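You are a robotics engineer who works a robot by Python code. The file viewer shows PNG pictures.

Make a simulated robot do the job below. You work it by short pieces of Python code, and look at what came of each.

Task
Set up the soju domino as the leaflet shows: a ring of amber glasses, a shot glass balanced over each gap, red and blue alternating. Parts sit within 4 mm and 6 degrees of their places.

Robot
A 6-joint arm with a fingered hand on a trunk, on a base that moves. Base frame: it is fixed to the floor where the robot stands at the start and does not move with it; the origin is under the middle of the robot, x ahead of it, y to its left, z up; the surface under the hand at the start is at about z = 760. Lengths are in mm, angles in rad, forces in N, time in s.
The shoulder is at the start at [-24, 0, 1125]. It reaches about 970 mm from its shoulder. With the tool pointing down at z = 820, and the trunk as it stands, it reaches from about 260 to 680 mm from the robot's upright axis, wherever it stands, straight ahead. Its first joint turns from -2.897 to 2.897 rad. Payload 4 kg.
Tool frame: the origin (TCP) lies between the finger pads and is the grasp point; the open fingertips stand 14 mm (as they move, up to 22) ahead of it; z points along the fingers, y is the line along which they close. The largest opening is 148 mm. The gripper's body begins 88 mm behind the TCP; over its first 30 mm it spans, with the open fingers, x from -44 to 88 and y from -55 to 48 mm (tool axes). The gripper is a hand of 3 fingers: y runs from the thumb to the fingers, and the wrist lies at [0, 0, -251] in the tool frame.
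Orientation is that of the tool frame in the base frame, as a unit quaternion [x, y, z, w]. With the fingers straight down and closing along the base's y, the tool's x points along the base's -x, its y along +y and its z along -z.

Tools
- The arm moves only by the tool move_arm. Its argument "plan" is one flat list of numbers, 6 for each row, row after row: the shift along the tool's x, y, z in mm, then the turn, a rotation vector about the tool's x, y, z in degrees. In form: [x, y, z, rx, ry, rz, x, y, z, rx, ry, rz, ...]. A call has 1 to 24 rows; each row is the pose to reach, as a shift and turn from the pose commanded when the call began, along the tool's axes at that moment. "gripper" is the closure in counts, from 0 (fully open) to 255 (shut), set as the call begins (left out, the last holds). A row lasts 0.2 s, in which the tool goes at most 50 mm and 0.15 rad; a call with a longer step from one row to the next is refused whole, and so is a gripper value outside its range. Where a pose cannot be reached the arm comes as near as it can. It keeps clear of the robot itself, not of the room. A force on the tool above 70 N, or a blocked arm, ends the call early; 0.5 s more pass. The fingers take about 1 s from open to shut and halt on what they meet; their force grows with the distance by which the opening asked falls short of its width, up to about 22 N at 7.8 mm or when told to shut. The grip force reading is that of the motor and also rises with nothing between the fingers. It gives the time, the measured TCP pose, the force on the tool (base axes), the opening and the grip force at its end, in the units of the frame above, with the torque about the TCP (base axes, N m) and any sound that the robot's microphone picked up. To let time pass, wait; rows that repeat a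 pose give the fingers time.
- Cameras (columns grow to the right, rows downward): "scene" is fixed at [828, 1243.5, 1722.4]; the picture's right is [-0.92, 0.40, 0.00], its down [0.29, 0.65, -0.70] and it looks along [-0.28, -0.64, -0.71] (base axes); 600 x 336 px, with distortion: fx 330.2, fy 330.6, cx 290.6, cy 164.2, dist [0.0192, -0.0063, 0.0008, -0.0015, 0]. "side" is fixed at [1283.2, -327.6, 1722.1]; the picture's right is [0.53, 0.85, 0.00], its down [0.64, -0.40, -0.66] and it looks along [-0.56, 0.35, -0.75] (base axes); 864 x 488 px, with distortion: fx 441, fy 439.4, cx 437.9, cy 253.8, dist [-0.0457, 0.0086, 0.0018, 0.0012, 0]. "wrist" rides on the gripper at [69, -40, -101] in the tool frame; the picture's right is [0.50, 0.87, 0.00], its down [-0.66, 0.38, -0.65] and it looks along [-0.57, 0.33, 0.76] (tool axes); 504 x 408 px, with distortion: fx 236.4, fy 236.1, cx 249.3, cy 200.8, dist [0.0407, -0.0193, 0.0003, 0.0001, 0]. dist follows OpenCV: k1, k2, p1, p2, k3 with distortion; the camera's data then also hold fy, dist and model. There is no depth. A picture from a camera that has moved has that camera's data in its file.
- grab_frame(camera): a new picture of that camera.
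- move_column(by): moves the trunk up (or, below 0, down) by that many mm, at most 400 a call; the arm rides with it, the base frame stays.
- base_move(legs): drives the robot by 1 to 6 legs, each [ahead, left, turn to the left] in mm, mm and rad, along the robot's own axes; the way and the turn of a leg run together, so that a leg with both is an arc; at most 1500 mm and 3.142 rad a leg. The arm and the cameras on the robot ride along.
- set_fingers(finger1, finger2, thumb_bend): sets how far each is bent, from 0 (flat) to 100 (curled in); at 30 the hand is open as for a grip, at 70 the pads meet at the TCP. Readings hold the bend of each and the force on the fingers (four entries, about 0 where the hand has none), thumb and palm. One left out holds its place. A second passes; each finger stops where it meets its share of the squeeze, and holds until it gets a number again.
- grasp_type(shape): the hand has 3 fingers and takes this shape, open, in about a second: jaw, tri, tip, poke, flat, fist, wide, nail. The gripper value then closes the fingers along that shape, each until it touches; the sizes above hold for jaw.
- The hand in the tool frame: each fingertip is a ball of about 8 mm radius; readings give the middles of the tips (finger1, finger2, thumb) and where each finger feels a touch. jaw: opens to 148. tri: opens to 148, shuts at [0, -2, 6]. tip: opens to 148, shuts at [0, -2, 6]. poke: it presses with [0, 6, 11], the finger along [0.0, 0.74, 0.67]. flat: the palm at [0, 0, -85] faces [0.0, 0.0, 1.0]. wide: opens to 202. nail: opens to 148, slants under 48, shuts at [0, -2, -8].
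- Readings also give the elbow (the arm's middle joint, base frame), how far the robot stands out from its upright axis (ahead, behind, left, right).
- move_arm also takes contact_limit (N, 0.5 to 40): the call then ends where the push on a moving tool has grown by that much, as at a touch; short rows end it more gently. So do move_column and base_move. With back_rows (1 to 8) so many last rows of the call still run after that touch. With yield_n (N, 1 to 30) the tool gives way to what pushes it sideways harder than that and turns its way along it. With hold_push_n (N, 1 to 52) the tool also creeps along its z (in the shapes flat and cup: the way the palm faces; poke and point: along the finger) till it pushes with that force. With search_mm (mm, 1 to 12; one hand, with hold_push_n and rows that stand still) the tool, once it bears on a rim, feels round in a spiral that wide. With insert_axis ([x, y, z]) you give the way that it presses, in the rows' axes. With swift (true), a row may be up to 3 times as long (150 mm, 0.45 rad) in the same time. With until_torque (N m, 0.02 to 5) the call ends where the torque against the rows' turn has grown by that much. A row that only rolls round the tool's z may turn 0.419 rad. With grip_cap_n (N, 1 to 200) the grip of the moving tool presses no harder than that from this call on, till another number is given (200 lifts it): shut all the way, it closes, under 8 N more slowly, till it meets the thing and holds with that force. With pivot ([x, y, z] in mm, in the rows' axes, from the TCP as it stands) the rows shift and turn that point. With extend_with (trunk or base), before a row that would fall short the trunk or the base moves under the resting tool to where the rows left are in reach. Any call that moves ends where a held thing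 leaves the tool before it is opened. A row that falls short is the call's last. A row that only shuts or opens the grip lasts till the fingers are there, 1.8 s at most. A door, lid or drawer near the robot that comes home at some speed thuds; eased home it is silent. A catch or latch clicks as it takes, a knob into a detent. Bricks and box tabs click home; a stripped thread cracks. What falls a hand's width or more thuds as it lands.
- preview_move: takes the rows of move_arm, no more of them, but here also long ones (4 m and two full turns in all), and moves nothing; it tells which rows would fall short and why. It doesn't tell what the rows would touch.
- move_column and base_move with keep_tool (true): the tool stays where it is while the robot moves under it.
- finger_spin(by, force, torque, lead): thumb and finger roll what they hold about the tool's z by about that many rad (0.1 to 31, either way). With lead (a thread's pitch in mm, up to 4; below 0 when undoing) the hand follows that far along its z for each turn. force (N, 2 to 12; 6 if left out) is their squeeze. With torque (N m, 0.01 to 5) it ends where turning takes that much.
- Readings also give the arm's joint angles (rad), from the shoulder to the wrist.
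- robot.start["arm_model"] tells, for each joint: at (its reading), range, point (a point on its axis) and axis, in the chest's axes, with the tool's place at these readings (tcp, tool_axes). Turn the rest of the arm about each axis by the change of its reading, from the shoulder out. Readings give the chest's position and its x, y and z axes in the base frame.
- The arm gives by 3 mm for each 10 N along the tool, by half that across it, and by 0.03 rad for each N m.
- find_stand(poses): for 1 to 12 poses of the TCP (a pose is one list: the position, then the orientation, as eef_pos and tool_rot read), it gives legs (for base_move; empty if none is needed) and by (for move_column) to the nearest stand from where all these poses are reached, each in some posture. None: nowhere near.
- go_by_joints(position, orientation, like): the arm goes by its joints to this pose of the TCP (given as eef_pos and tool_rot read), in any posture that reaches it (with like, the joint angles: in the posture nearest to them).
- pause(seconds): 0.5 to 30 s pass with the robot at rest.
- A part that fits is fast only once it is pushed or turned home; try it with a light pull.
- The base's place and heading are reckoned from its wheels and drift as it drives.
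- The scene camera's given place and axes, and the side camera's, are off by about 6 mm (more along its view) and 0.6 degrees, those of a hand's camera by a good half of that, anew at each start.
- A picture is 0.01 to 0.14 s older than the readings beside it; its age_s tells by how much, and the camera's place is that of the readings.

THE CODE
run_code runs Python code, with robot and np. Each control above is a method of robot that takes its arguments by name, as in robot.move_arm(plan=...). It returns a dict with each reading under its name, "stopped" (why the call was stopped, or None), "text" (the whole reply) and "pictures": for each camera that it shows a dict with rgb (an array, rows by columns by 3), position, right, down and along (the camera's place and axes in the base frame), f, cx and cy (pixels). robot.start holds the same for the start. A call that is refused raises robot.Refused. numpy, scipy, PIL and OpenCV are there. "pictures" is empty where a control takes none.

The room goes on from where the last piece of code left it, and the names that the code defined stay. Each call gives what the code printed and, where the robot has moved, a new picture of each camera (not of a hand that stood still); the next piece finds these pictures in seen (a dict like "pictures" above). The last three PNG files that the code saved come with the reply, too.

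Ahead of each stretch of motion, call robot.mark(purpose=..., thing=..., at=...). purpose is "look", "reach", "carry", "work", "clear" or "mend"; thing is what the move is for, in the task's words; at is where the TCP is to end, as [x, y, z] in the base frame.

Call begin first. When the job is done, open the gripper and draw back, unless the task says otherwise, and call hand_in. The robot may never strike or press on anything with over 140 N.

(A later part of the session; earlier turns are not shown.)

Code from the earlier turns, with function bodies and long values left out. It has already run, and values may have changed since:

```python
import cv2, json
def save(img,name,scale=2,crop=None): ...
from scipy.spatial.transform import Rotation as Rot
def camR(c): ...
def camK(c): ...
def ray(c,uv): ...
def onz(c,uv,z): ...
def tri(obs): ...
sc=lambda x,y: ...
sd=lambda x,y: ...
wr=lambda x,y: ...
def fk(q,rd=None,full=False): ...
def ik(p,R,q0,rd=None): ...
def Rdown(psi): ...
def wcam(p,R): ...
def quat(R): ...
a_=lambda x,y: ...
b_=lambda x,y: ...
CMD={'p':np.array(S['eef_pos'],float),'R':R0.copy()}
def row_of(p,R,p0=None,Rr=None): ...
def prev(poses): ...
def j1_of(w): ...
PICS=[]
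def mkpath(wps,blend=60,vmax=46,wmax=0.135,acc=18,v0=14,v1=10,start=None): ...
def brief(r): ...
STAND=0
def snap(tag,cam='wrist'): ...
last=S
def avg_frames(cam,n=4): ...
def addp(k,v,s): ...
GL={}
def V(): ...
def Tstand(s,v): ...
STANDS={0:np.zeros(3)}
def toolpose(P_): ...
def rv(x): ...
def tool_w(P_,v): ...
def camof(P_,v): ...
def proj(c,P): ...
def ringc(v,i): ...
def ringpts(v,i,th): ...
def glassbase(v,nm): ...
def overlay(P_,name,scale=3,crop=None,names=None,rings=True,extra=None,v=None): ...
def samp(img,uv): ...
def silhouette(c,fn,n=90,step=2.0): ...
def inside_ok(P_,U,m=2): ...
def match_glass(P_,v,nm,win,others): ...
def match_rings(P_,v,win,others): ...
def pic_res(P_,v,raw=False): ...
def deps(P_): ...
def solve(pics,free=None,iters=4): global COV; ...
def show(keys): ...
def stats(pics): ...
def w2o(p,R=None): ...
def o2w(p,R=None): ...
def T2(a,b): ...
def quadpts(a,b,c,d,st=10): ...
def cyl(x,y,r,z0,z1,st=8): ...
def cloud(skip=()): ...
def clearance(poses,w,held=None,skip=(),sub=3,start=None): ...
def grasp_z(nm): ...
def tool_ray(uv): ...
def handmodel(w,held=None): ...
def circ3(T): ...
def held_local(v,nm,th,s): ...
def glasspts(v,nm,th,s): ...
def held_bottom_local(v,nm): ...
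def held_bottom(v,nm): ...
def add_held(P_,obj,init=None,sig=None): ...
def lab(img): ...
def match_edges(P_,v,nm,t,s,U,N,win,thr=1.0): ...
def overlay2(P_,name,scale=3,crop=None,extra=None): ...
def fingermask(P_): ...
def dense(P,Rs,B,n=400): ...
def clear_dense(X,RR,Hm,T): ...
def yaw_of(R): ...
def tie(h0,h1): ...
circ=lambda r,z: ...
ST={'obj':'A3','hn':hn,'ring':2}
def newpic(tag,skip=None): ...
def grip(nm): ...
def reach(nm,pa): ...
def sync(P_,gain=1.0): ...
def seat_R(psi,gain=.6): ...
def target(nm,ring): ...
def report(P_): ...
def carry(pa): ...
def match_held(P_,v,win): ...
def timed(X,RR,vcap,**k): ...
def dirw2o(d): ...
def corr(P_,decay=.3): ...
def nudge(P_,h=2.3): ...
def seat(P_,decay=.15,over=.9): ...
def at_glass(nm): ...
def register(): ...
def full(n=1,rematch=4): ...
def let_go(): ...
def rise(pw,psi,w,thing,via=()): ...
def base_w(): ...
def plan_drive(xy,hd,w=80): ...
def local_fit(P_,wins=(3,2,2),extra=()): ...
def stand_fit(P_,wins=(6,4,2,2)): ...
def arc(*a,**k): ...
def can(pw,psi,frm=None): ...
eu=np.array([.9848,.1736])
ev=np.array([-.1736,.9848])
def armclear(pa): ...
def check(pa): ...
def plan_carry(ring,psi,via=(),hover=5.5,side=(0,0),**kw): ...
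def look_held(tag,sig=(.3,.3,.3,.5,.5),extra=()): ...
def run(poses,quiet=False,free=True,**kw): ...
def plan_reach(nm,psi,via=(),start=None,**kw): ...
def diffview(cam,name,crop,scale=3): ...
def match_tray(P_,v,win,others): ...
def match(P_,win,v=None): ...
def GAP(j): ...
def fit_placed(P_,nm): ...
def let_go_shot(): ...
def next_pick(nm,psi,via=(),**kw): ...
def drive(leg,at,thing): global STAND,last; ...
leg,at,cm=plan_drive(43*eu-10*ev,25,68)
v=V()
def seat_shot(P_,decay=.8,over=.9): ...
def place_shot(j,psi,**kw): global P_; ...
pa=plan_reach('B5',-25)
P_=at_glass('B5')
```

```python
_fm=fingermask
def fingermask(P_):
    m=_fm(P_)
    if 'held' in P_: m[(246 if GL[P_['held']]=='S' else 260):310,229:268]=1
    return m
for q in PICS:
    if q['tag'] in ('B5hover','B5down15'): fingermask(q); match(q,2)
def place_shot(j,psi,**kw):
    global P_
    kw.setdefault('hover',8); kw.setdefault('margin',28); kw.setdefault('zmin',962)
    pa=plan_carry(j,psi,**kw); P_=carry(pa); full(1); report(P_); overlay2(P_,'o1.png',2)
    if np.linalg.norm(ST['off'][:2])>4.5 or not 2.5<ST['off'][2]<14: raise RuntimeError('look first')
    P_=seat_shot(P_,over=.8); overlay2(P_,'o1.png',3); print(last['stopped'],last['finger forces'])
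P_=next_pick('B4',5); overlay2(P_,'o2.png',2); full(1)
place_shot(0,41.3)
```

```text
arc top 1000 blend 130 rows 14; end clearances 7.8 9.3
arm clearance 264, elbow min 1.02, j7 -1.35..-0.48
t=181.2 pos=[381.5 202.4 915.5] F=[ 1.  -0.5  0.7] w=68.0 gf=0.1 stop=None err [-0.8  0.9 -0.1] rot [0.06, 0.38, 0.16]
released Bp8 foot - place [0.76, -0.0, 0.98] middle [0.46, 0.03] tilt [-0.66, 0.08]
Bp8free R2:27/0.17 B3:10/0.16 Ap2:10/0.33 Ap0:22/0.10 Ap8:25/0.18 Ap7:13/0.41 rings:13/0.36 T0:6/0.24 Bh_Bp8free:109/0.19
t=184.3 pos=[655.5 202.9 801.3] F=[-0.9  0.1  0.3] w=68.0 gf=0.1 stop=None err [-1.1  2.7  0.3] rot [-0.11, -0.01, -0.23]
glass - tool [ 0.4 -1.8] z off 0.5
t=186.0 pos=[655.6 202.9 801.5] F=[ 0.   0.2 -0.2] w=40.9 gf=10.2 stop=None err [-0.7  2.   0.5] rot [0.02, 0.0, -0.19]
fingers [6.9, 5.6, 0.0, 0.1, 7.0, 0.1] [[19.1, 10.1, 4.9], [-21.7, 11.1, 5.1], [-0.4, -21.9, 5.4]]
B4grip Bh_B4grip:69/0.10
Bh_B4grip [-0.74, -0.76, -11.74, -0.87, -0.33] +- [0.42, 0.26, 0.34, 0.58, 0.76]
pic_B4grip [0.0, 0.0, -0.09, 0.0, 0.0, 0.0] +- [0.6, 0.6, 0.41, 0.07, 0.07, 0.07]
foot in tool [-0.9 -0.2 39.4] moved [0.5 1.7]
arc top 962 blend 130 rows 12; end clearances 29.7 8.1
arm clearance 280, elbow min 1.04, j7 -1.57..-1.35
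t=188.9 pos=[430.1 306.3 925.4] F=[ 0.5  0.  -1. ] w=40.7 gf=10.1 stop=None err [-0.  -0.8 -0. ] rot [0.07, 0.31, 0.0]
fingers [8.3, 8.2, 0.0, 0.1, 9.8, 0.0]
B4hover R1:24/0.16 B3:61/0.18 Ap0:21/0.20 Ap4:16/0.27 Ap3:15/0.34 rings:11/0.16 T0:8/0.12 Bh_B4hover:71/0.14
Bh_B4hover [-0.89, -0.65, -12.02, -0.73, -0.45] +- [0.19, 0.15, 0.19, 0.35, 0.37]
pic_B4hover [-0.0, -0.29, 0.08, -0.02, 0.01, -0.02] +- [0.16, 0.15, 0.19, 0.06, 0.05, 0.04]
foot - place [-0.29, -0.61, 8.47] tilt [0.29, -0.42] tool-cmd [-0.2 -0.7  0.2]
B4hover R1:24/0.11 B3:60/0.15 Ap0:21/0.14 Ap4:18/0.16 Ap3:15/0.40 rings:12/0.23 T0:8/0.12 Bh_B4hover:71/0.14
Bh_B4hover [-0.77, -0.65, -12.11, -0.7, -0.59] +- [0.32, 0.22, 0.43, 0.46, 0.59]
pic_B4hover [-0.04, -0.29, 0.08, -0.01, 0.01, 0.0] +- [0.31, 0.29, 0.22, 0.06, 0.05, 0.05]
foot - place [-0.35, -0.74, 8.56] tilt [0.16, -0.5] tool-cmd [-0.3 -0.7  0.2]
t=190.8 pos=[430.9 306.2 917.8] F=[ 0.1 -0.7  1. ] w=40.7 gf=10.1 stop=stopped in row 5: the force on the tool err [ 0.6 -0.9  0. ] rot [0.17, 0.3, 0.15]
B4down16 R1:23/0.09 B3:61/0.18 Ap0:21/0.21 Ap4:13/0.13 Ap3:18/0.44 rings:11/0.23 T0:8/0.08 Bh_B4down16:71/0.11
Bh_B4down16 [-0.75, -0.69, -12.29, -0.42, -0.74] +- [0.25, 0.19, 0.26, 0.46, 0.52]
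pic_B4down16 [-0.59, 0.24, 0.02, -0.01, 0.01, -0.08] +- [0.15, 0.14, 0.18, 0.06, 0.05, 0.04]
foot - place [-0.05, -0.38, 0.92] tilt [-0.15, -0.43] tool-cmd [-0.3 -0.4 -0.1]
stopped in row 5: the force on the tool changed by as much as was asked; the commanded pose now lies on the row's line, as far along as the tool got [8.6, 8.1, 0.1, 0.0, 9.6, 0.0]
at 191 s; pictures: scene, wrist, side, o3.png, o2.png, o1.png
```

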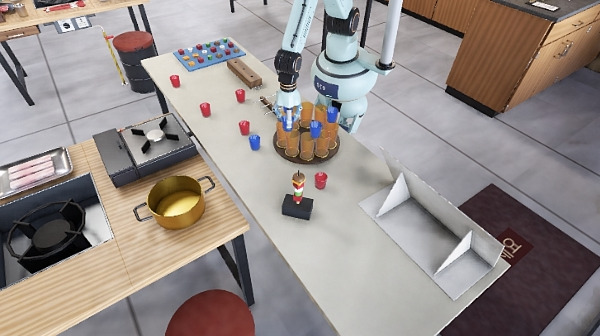

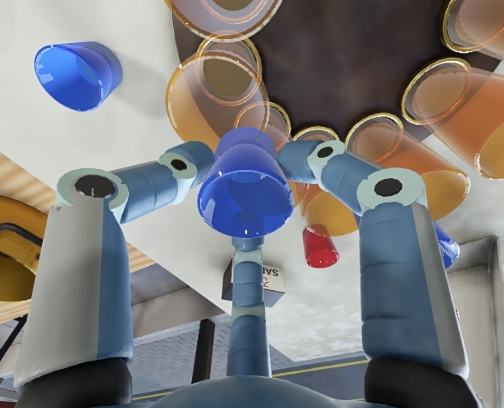

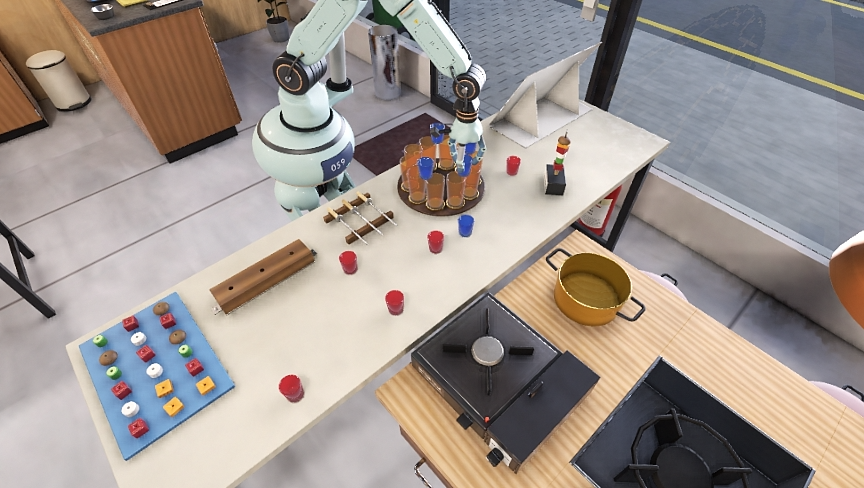

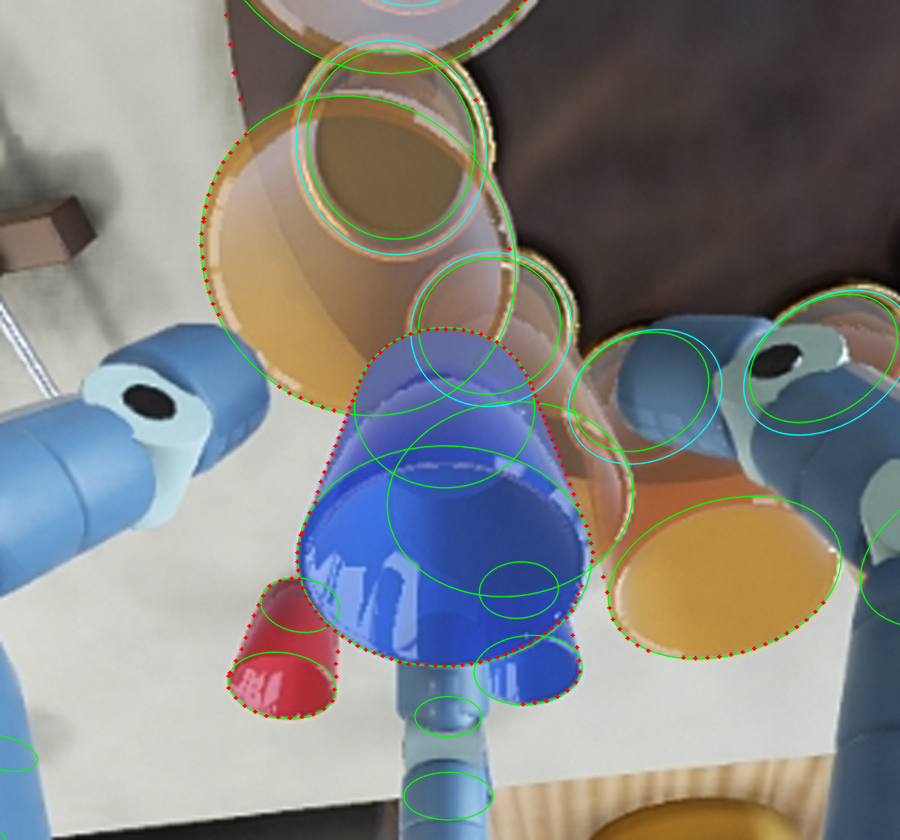

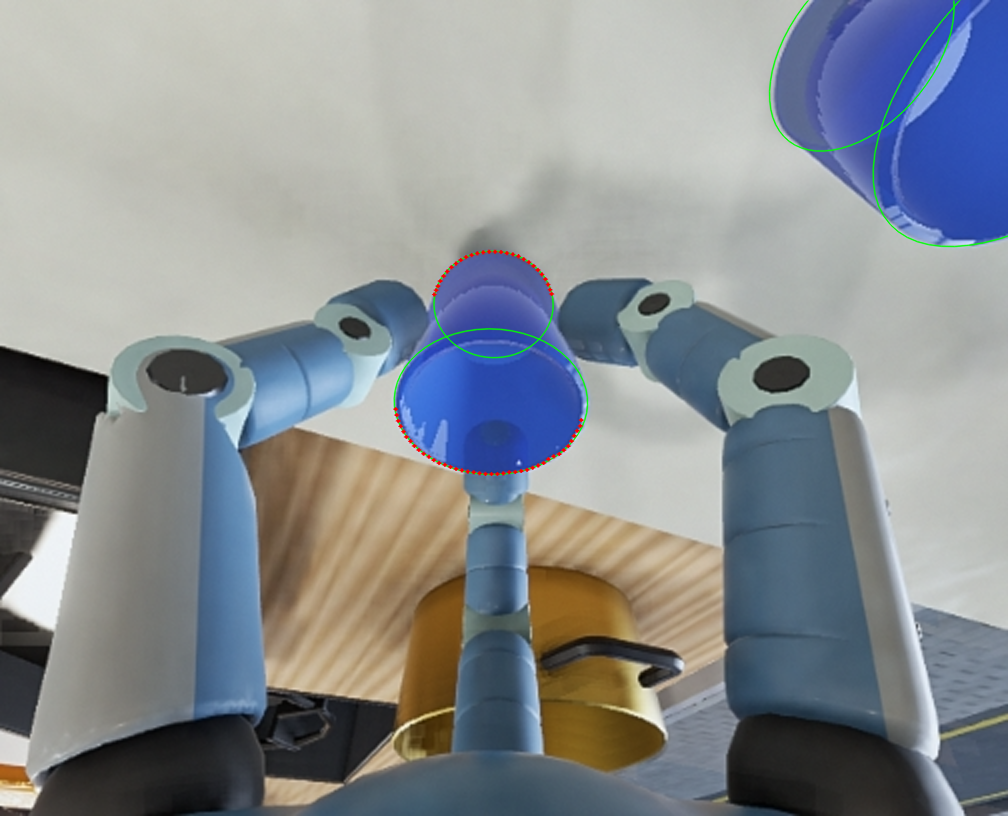

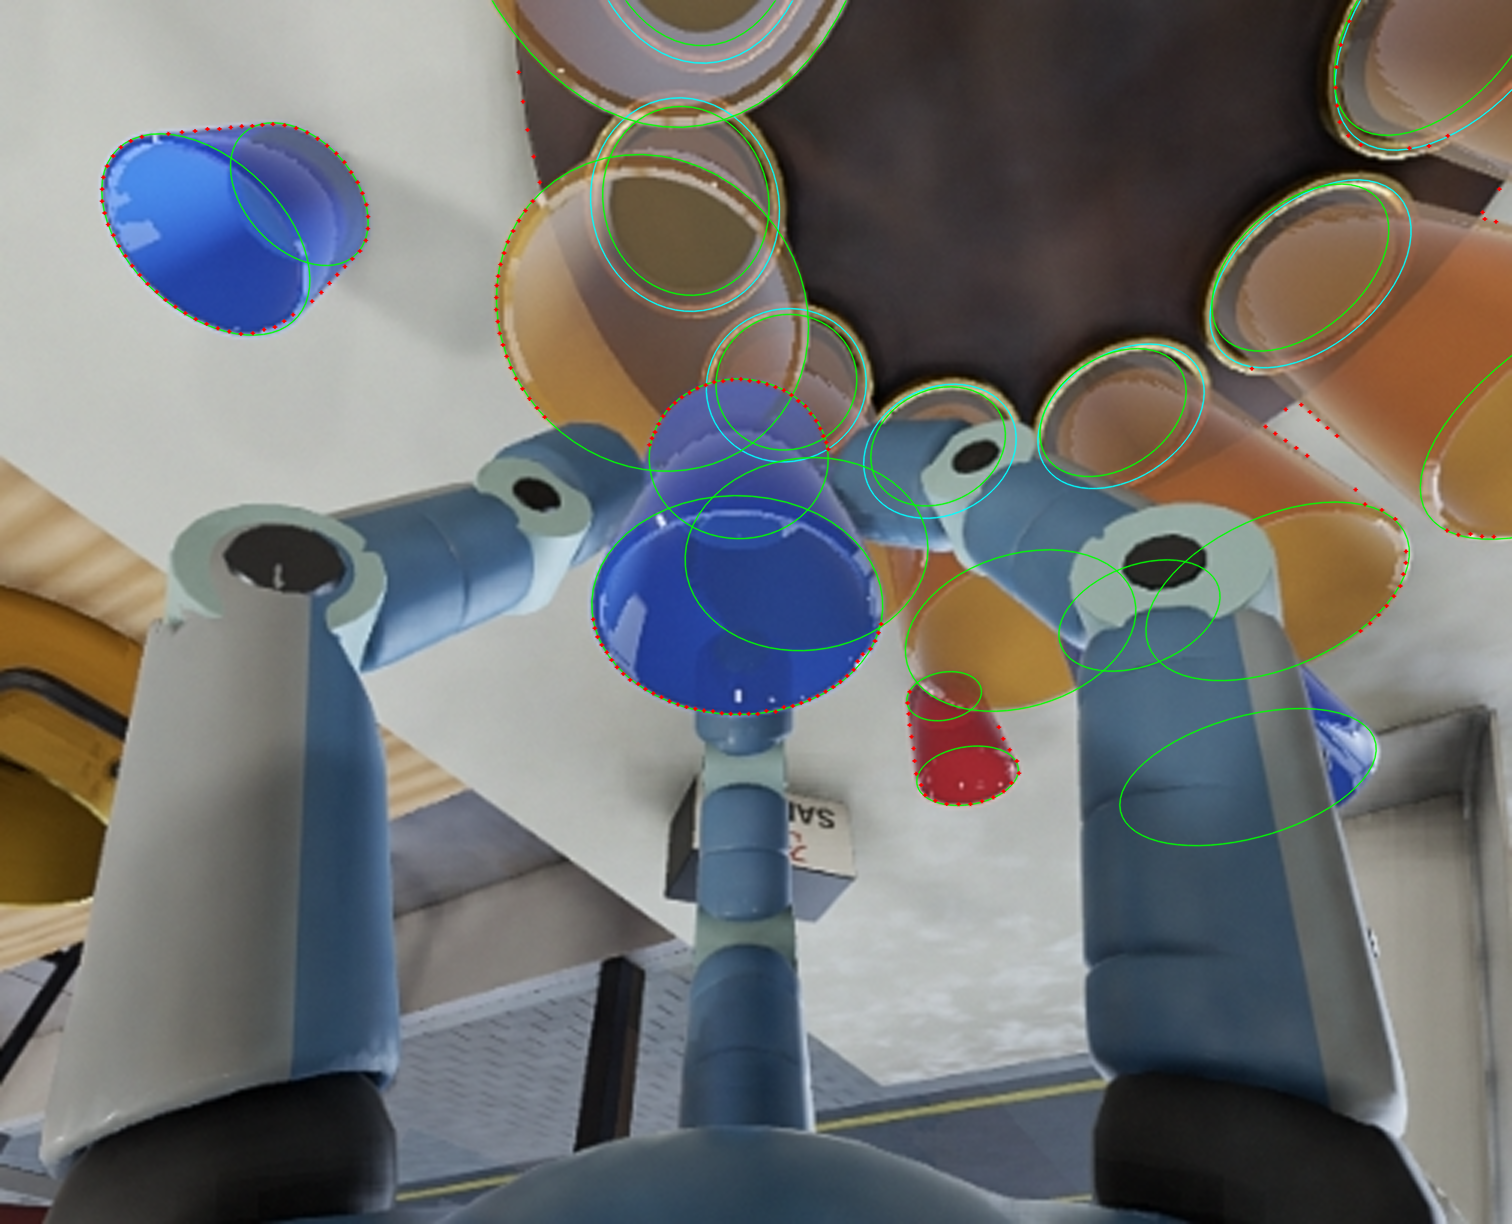

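```python
P_=next_pick('B3',58); overlay2(P_,'o2.png',2); full(1)
place_shot(6,17.3)
```

```text
arc top 990 blend 130 rows 11; end clearances 8.7 9.3
arm clearance 218, elbow min 1.49, j7 -2.14..-1.58
t=191.9 pos=[431.  306.3 917.6] F=[0.2 0.6 1. ] w=68.4 gf=0.0 stop=None err [ 0.7 -0.8 -0.2] rot [0.06, 0.26, 0.0]
released Bp0 foot - place [-0.05, -0.37, 1.17] middle [-0.21, -0.58] tilt [-0.38, -0.46]
Bp0free R1:23/0.07 B3:63/0.16 Ap2:7/0.28 Ap0:21/0.16 Ap4:14/0.15 Ap3:5/0.29 Bp2:9/0.04 rings:11/0.20 T0:8/0.15 Bh_Bp0free:110/0.10
t=194.6 pos=[552.  236.7 801.3] F=[-0.6  0.1  0.4] w=68.4 gf=0.0 stop=None err [-0.3 -0.1  0.4] rot [-0.04, -0.16, 0.03]
glass - tool [ 0.5 -0.1] z off 0.4
t=196.1 pos=[551.9 236.8 801.2] F=[-0.1  0.   0.3] w=40.8 gf=9.7 stop=None err [-0.3  0.   0.2] rot [-0.04, -0.13, 0.03]
fingers [4.9, 5.6, 0.0, 0.0, 4.9, 0.1] [[19.5, 10.8, 5.1], [-19.5, 10.9, 5.1], [0.9, -23.7, 4.9]]
B3grip rings:23/0.57 T0:9/0.57 Bh_B3grip:73/0.12
Bh_B3grip [0.01, -0.47, -11.69, 0.1, -0.54] +- [0.38, 0.26, 0.31, 0.58, 0.73]
pic_B3grip [-0.0, -0.51, 0.03, -0.02, -0.03, 0.01] +- [0.29, 0.3, 0.31, 0.07, 0.07, 0.07]
foot in tool [-0.3 -0.5 39.4] moved [-0.1  0.1]
arc top 1010 blend 130 rows 15; end clearances 43.0 8.4
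arm clearance 236, elbow min 1.50, j7 -2.14..-1.03
t=199.6 pos=[266.7 215.1 927.9] F=[-0.2 -0.6 -1.3] w=40.2 gf=9.9 stop=None err [-1.3 -1.   2.5] rot [0.1, 0.04, 0.17]
fingers [9.1, 8.7, 0.0, 0.0, 9.0, 0.0]
B3hover R2:24/0.12 Ap1:7/0.06 Ap0:12/0.13 Ap3:5/0.10 Bp2:16/0.38 Bp0:16/0.83 rings:6/0.30 T0:50/0.25 Bh_B3hover:70/0.41
Bh_B3hover [-0.19, -0.19, -12.29, -0.28, -0.18] +- [0.19, 0.17, 0.2, 0.37, 0.39]
pic_B3hover [0.55, 0.31, -1.35, -0.01, 0.02, -0.02] +- [0.22, 0.23, 0.27, 0.06, 0.06, 0.05]
foot - place [-0.65, 0.08, 9.22] tilt [0.25, -0.4] tool-cmd [-0.2 -0.2 -0. ]
B3hover R2:24/0.11 Ap1:7/0.18 Ap0:12/0.13 Ap3:5/0.20 Bp2:14/0.20 Bp0:18/0.55 rings:6/0.31 T0:50/0.28 Bh_B3hover:70/0.28
Bh_B3hover [-0.18, -0.24, -12.21, -0.41, 0.06] +- [0.32, 0.23, 0.4, 0.48, 0.59]
pic_B3hover [0.46, 0.23, -1.13, -0.0, 0.03, -0.02] +- [0.29, 0.31, 0.3, 0.06, 0.06, 0.05]
foot - place [-0.84, 0.03, 9.52] tilt [0.52, -0.46] tool-cmd [-0.3 -0.3  0.2]
t=201.3 pos=[267.8 214.5 917.3] F=[-0.5  0.2  0.3] w=39.9 gf=9.7 stop=stopped in row 5: the force on the tool  err [-0.5 -1.1  0. ] rot [0.1, -0.08, 0.14]
B3down17 R2:23/0.12 Ap1:7/0.20 Ap0:11/0.13 Ap3:7/0.11 Bp2:19/0.24 Bp0:18/0.58 rings:5/0.41 T0:49/0.23 Bh_B3down17:71/0.22
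Bh_B3down17 [-0.05, -0.39, -12.44, -0.34, 0.84] +- [0.26, 0.19, 0.26, 0.48, 0.53]
pic_B3down17 [0.61, 0.98, -0.52, 0.01, -0.0, 0.02] +- [0.21, 0.23, 0.24, 0.06, 0.06, 0.05]
foot - place [-0.09, -0.06, 0.17] tilt [1.16, -0.17] tool-cmd [ 0.3  0.2 -0.7]
stopped in row 5: the force on the tool changed by as much as was asked; the commanded pose now lies on the row's line, as far along as the tool got [9.4, 8.5, 0.0, 0.0, 10.0, 0.0]
at 201 s; pictures: scene, wrist, side, o3.png, o2.png, o1.png
```

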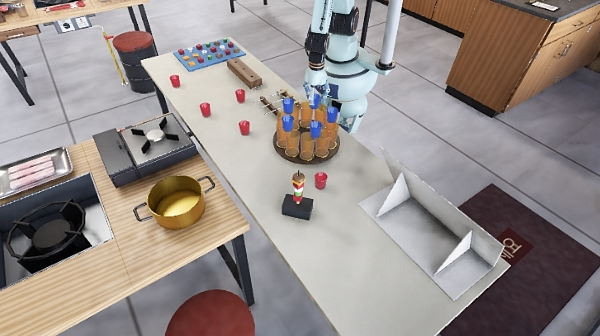

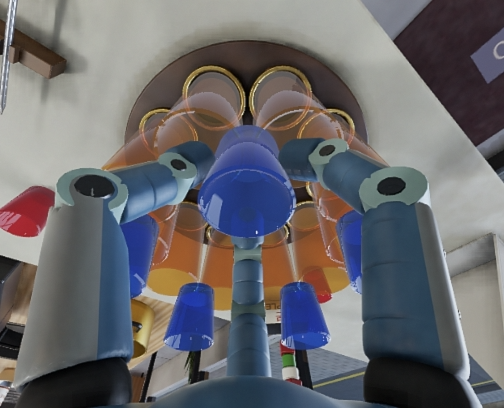

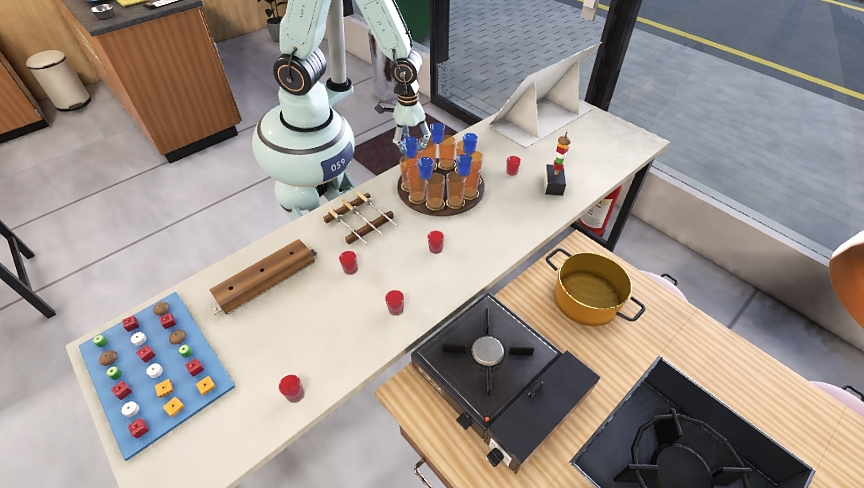

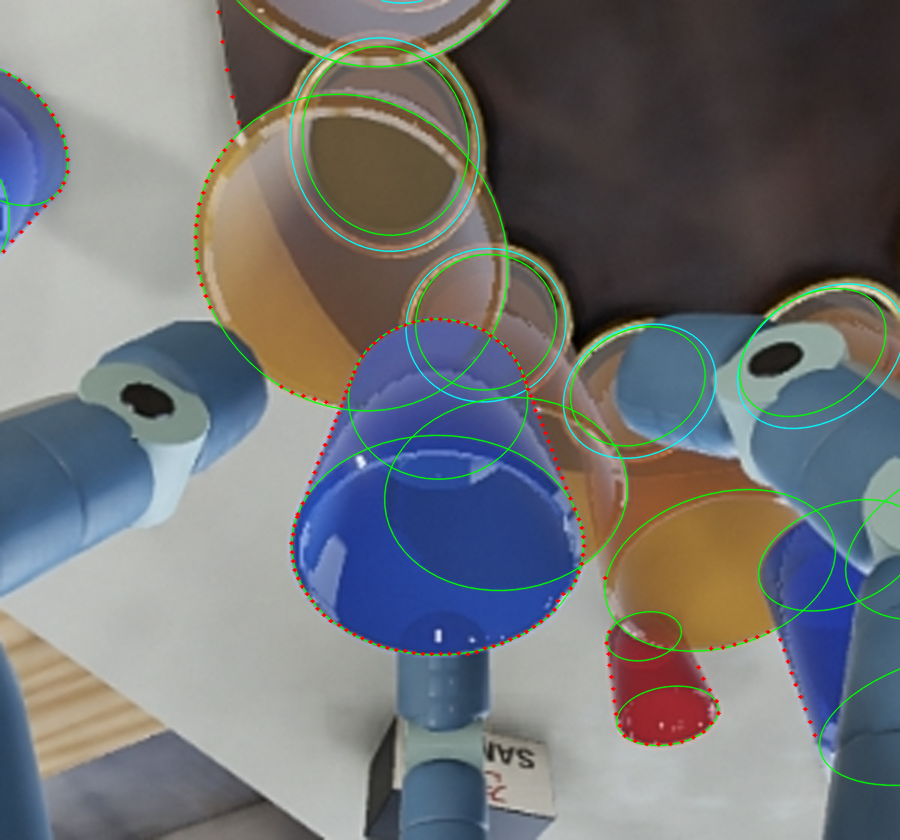

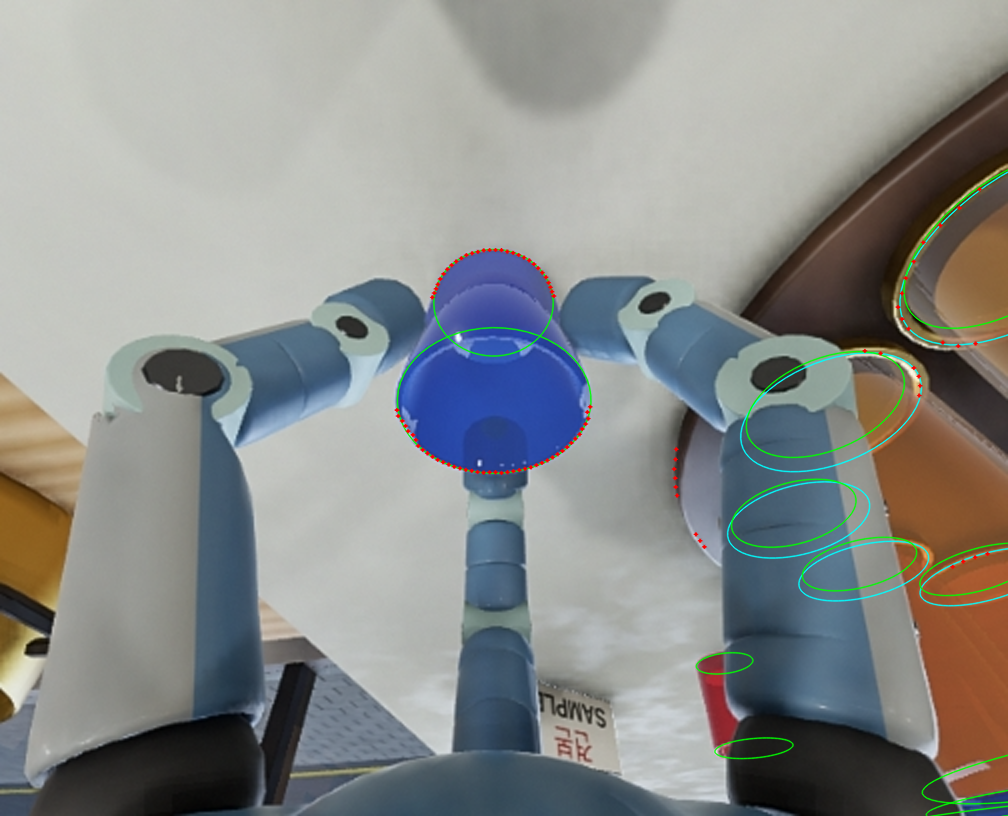

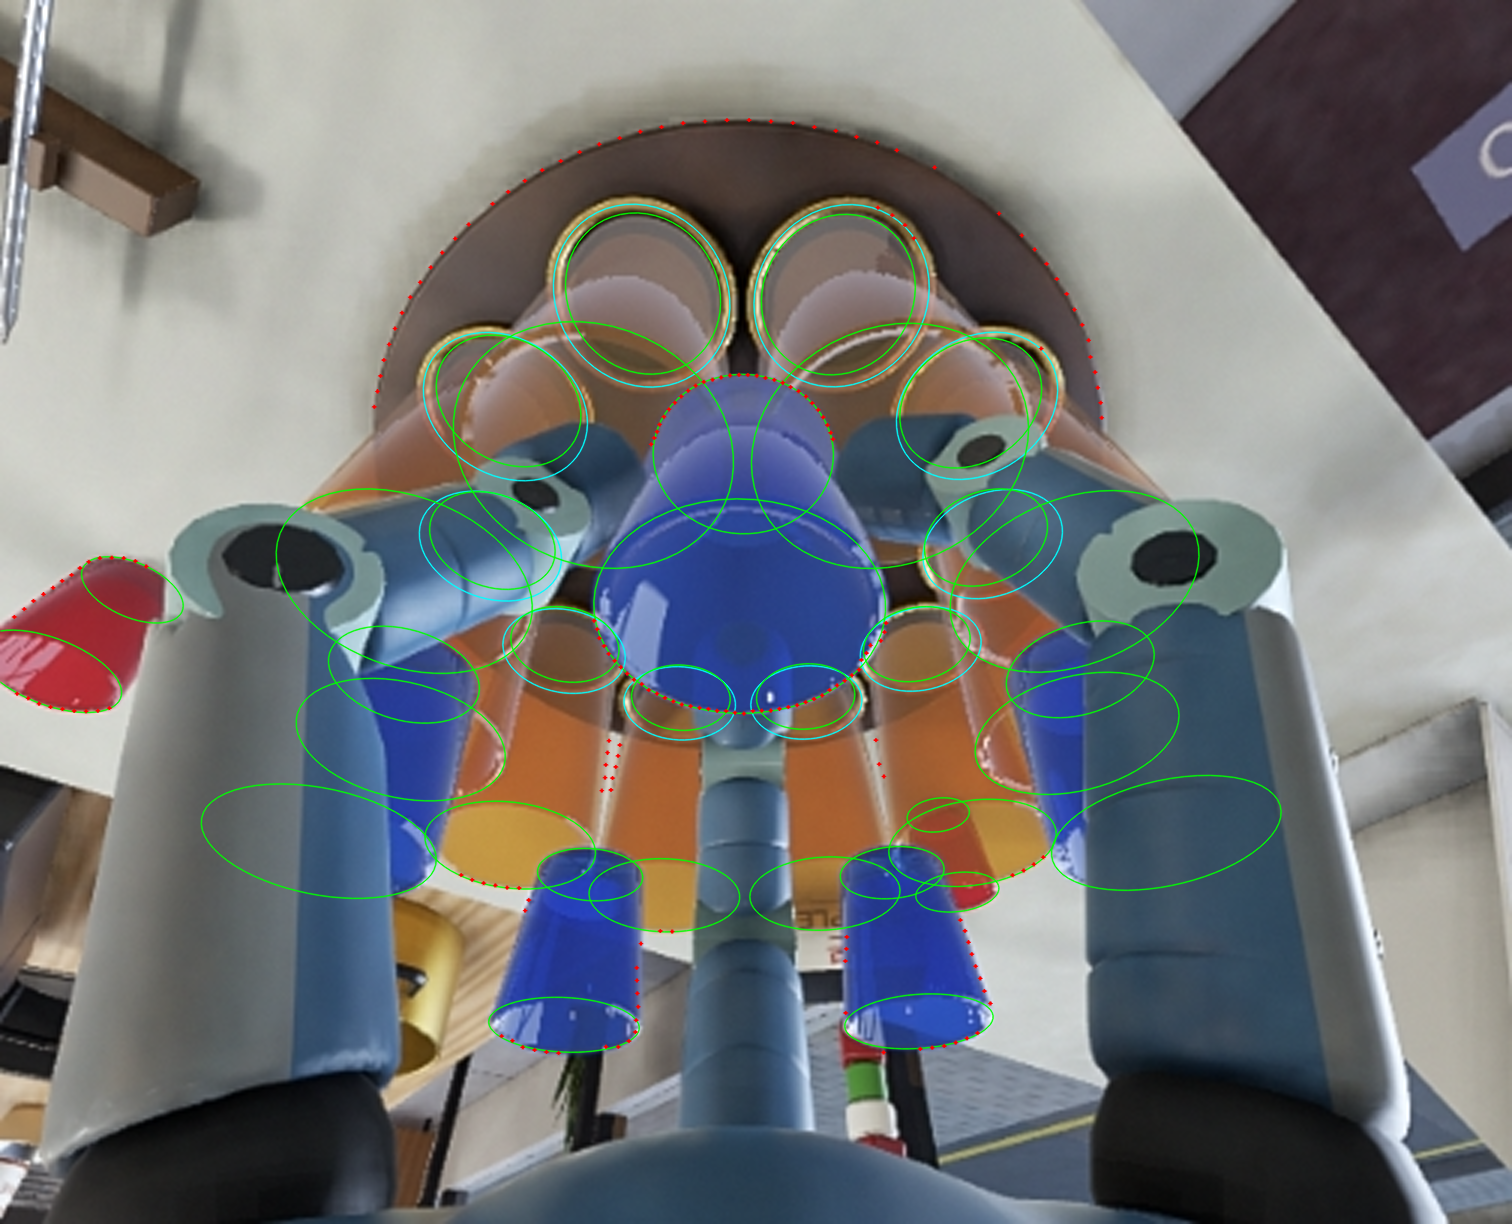

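```python
P_=next_pick('R1',15,margin=28); overlay2(P_,'o2.png',2); full(1)
place_shot(3,29.3)
```

```text
arc top 1001 blend 130 rows 16; end clearances 9.1 9.3
arm clearance 82, elbow min 1.04, j7 -1.04..-0.81
t=202.5 pos=[267.8 214.5 917.1] F=[ 0.7  0.7 -0.6] w=68.0 gf=0.1 stop=None err [-0.5 -1.1 -0.2] rot [0.1, -0.08, 0.14]
released Bp6 foot - place [-0.22, -0.26, 0.85] middle [-0.47, -0.47] tilt [-0.55, -0.47]
Bp6free Ap1:7/0.26 Ap0:12/0.16 Ap3:6/0.23 Bp2:18/0.24 Bp0:18/0.52 rings:7/0.20 T0:41/0.21 Bh_Bp6free:111/0.13
t=206.1 pos=[395.3 540.  801. ] F=[ 0.   0.3 -0.2] w=68.0 gf=0.1 stop=None err [-0.8  1.1  0.3] rot [-0.16, 0.33, 0.14]
glass - tool [ 0.6 -0.9] z off 1.1
t=207.6 pos=[395.2 540.  801.1] F=[ 0.3 -0.4  0.5] w=41.0 gf=9.9 stop=None err [-0.7  0.8  0.4] rot [-0.13, 0.28, 0.12]
fingers [2.5, 3.6, 0.0, 0.0, 3.8, 0.0] [[20.5, 11.1, 5.0], [-19.0, 11.6, 6.9], [0.6, -22.9, 5.0]]
R1grip Rh_R1grip:73/0.15
Rh_R1grip [-0.16, -1.06, -10.62, -0.07, -0.4] +- [0.42, 0.27, 0.34, 0.59, 0.74]
pic_R1grip [0.0, 0.0, 0.69, -0.0, -0.0, -0.0] +- [0.6, 0.6, 0.41, 0.07, 0.07, 0.07]
foot in tool [-0.4 -1.  40.5] moved [-0.3 -0. ]
arc top 1022 blend 130 rows 13; end clearances 34.3 9.2
arm clearance 92, elbow min 1.05, j7 -1.01..-0.81
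t=210.7 pos=[286.2 371.7 926.6] F=[ 0.3 -0.5 -0.8] w=39.4 gf=9.6 stop=None err [ 0.2 -2.5  0.3] rot [-0.13, -0.01, -0.16]
fingers [7.6, 10.1, 0.0, 0.1, 10.5, 0.0]
R1hover Ap1:6/0.36 Ap0:7/0.26 Ap4:6/0.87 Bp4:20/0.10 Bp2:22/0.33 Bp0:6/0.40 rings:12/0.20 Rh_R1hover:70/0.40
Rh_R1hover [-0.23, -0.59, -10.81, -0.74, -0.16] +- [0.2, 0.16, 0.2, 0.38, 0.4]
pic_R1hover [0.31, 0.4, 0.04, 0.01, 0.02, -0.04] +- [0.09, 0.15, 0.19, 0.06, 0.06, 0.05]
foot - place [-0.3, -1.29, 8.71] tilt [0.46, -0.46] tool-cmd [ 0.2 -1.3  0.4]
R1hover Ap1:6/0.32 Ap0:7/0.21 Ap4:6/0.60 Bp4:18/0.05 Bp2:24/0.21 Bp0:5/0.15 rings:12/0.20 Rh_R1hover:70/0.33
Rh_R1hover [-0.28, -0.57, -10.83, -0.93, 0.11] +- [0.33, 0.23, 0.39, 0.49, 0.61]
pic_R1hover [-0.01, 0.26, 0.17, 0.01, 0.01, -0.01] +- [0.34, 0.27, 0.32, 0.06, 0.06, 0.06]
foot - place [-0.73, -1.35, 8.83] tilt [0.77, -0.51] tool-cmd [-0.1 -1.4  0.5]
t=212.4 pos=[286.3 372.4 918.8] F=[ 0.2 -0.3  1.1] w=38.9 gf=10.0 stop=stopped in row 5: the force on the tool err [-0.4 -1.3  0. ] rot [-0.11, -0.01, -0.13]
R1down18 Ap1:7/0.32 Ap0:8/0.23 Bp4:22/0.13 Bp2:24/0.13 Bp0:8/0.16 rings:11/0.02 Rh_R1down18:65/0.17
Rh_R1down18 [-0.25, -0.59, -10.9, -0.97, 0.45] +- [0.26, 0.19, 0.26, 0.45, 0.57]
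pic_R1down18 [-0.05, 0.34, -0.18, 0.01, -0.0, 0.02] +- [0.09, 0.13, 0.17, 0.05, 0.06, 0.05]
foot - place [-0.62, -0.65, 0.43] tilt [1.05, -0.41] tool-cmd [-0.5 -0.9 -0.4]
stopped in row 5: the force on the tool changed by as much as was asked; the commanded pose now lies on the row's line, as far along as the tool got [7.5, 9.4, 0.0, 0.1, 10.7, 0.0]
at 212 s; pictures: scene, wrist, side, o3.png, o2.png, o1.png
```

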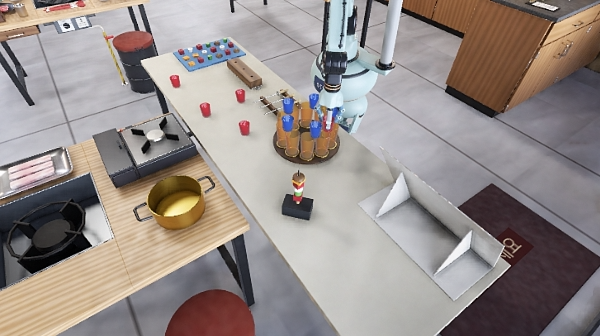

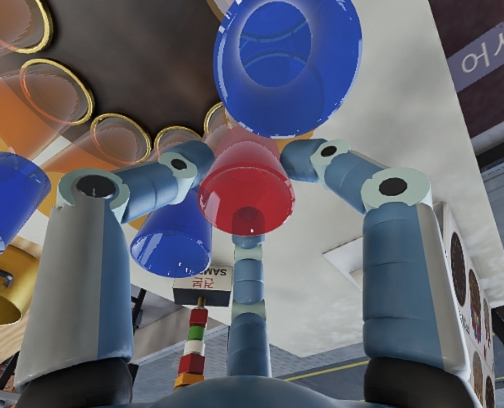

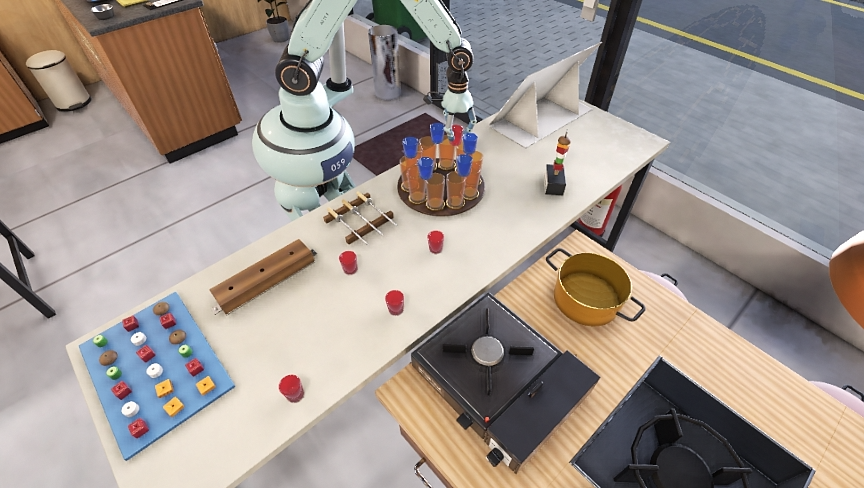

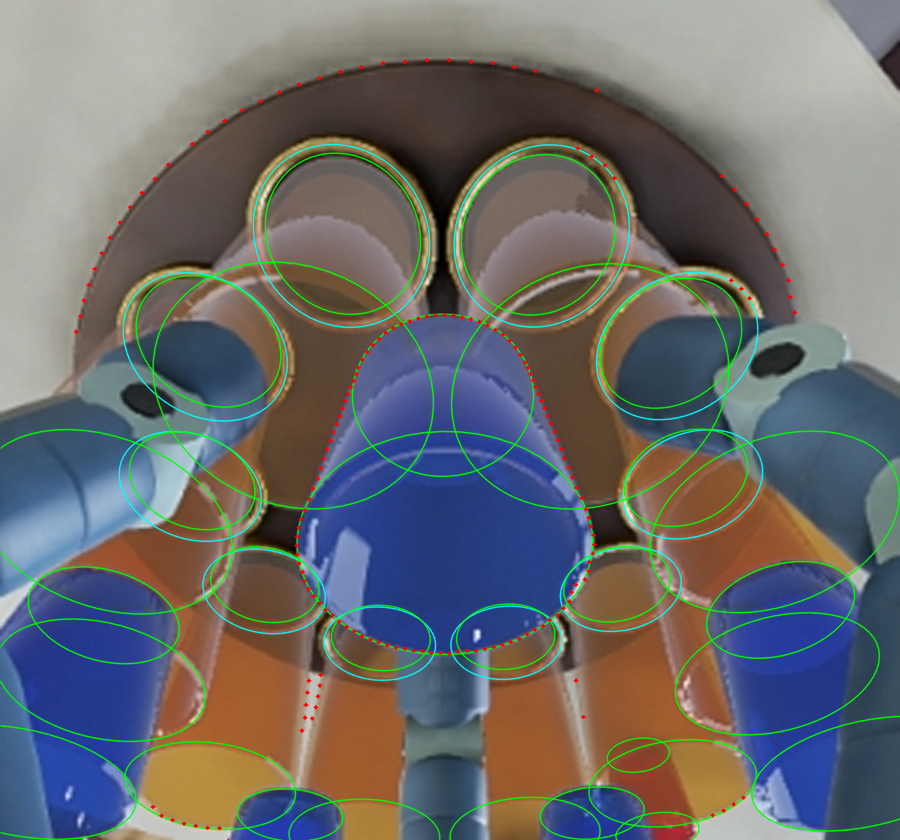

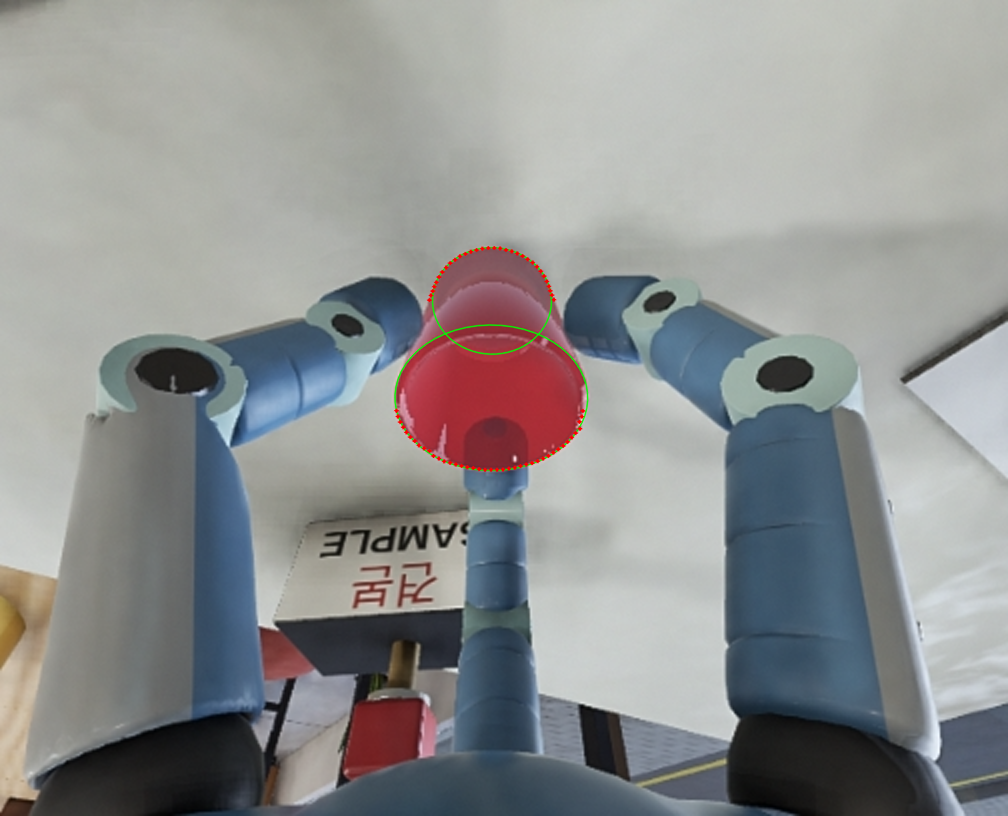

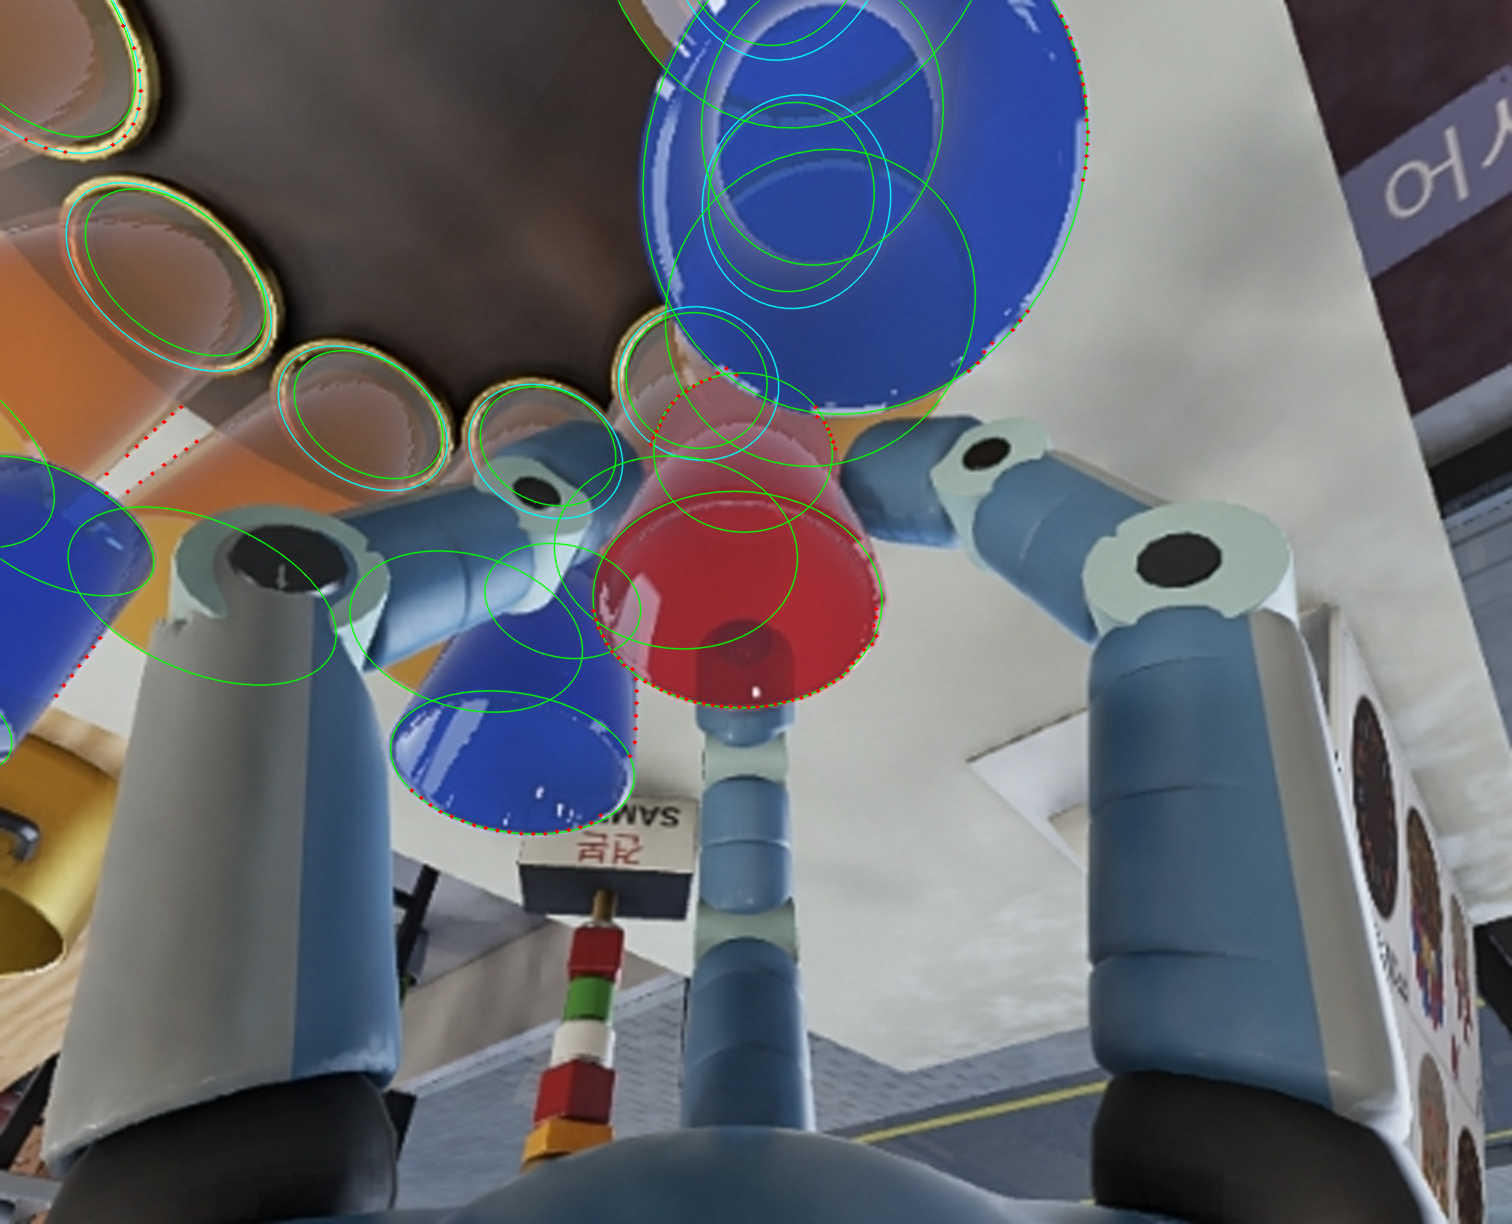

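```python
_mh=match_held
def match_held(P_,v,win):
    M=_mh(P_,v,win)
    if not M or GL[P_['held']]!='S': return M
    c=camof(P_,v); k,nm,t,s,E,N=M[0]; ok=np.ones(len(t),bool); d0=np.linalg.norm((held_bottom(v,nm)-c['position'])[:2])
    for o in P_['names']:
        if o[1]=='p' and GL[o]=='S' and np.linalg.norm(v[o][:2]-c['position'][:2])<d0:
            sl=silhouette(c,lambda t,s:glasspts(v,o,t,s))
            if sl is not None: ok&=np.array([cv2.pointPolygonTest(sl[4].astype(np.float32),(float(e[0]),float(e[1])),True)<-3 for e in E])
    return [(k,nm,t[ok],s[ok],E[ok],N[ok])]
P_=next_pick('R2',-10,margin=28); overlay2(P_,'o2.png',2); full(1)
place_shot(1,-42.7)
```

```text
arc top 991 blend 130 rows 16; end clearances 8.6 9.3
arm clearance 223, elbow min 1.61, j7 -1.18..-1.01
t=213.6 pos=[286.1 372.5 917.3] F=[0.  0.1 0.4] w=67.3 gf=0.1 stop=None err [-0.6 -1.2 -1.5] rot [-0.11, -0.01, -0.13]
released Rp3 foot - place [-0.62, -1.15, 0.77] middle [-0.74, -1.29] tilt [-0.28, -0.32]
Rp3free Ap2:5/0.45 Ap0:7/0.18 Ap4:5/0.35 Bp4:23/0.08 Bp2:34/0.19 rings:11/0.19 Rh_Rp3free:94/0.14
t=217.1 pos=[562.2 126.8 799.6] F=[ 0.  -0.4 -1.5] w=67.3 gf=0.1 stop=None err [ 0.6  0.2 -1. ] rot [0.01, 0.11, 0.44]
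glass - tool [-1.   0.1] z off -0.3
t=218.6 pos=[562.1 126.9 800. ] F=[ 0.7 -0.4 -0.3] w=38.3 gf=9.4 stop=None err [ 0.4  0.2 -0.3] rot [-0.0, -0.02, 0.37]
fingers [4.4, 5.0, 0.0, 0.0, 4.6, 0.0] [[20.6, 12.1, 5.9], [-17.9, 12.0, 6.5], [1.1, -20.8, 6.3]]
R2grip Rh_R2grip:74/0.14
Rh_R2grip [0.82, 1.48, -12.12, -0.69, 0.02] +- [0.39, 0.28, 0.33, 0.6, 0.73]
pic_R2grip [0.0, 0.0, 0.37, 0.0, 0.0, -0.0] +- [0.6, 0.6, 0.4, 0.07, 0.07, 0.07]
foot in tool [ 0.8  1.9 39. ] moved [0.4 2. ]
arc top 1022 blend 130 rows 15; end clearances 60.0 7.7
arm clearance 240, elbow min 1.62, j7 -1.18..0.00
t=222.0 pos=[401.2 357.9 924.5] F=[-0.2 -0.4 -0.7] w=38.8 gf=9.9 stop=None err [ 0.5 -0.7 -0.2] rot [0.19, -0.24, -0.01]
fingers [8.7, 8.8, 0.0, 0.0, 8.3, 0.0]
R2hover Ap9:7/0.17 Ap8:6/0.14 Bp2:24/0.38 Bp8:14/0.11 Bp0:27/0.46 rings:9/0.60 Rh_R2hover:61/0.38
Rh_R2hover [0.68, 1.56, -12.56, -0.45, 0.02] +- [0.2, 0.16, 0.2, 0.35, 0.41]
pic_R2hover [0.04, -0.14, -0.28, -0.0, 0.01, 0.01] +- [0.14, 0.09, 0.18, 0.06, 0.06, 0.05]
foot - place [1.21, 0.0, 7.46] tilt [-0.22, -0.25] tool-cmd [ 0.9  0.2 -0.9]
R2hover Ap9:9/0.22 Ap8:6/0.05 Bp2:22/0.11 Bp8:14/0.09 Bp0:27/0.12 rings:9/0.36 Rh_R2hover:61/0.34
Rh_R2hover [0.68, 1.57, -12.58, -0.28, 0.14] +- [0.32, 0.23, 0.37, 0.48, 0.62]
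pic_R2hover [0.0, -0.07, -0.19, 0.01, 0.01, -0.0] +- [0.22, 0.24, 0.26, 0.06, 0.06, 0.06]
foot - place [1.04, 0.09, 7.61] tilt [-0.01, -0.22] tool-cmd [ 0.8  0.2 -0.8]
t=223.7 pos=[401.2 358.9 916. ] F=[-0.1  0.1  1.2] w=38.8 gf=10.0 stop=stopped in row 5: the force on the tool err [0.7 0.4 0. ] rot [0.05, -0.16, 0.2]
R2down19 Ap9:11/0.25 Ap8:6/0.12 Bp2:27/0.07 Bp8:13/0.10 Bp0:28/0.18 rings:11/0.59 Rh_R2down19:55/0.21
Rh_R2down19 [0.66, 1.61, -12.82, -0.13, 0.11] +- [0.27, 0.18, 0.26, 0.46, 0.73]
pic_R2down19 [-0.07, -0.13, 0.07, 0.04, -0.01, -0.03] +- [0.11, 0.07, 0.16, 0.06, 0.06, 0.05]
foot - place [0.41, 0.46, 0.27] tilt [0.05, -0.07] tool-cmd [0.6 0.6 0.2]
stopped in row 5: the force on the tool changed by as much as was asked; the commanded pose now lies on the row's line, as far along as the tool got [8.8, 8.7, 0.1, 0.0, 8.7, 0.0]
at 224 s; pictures: scene, wrist, side, o3.png, o2.png, o1.png
```

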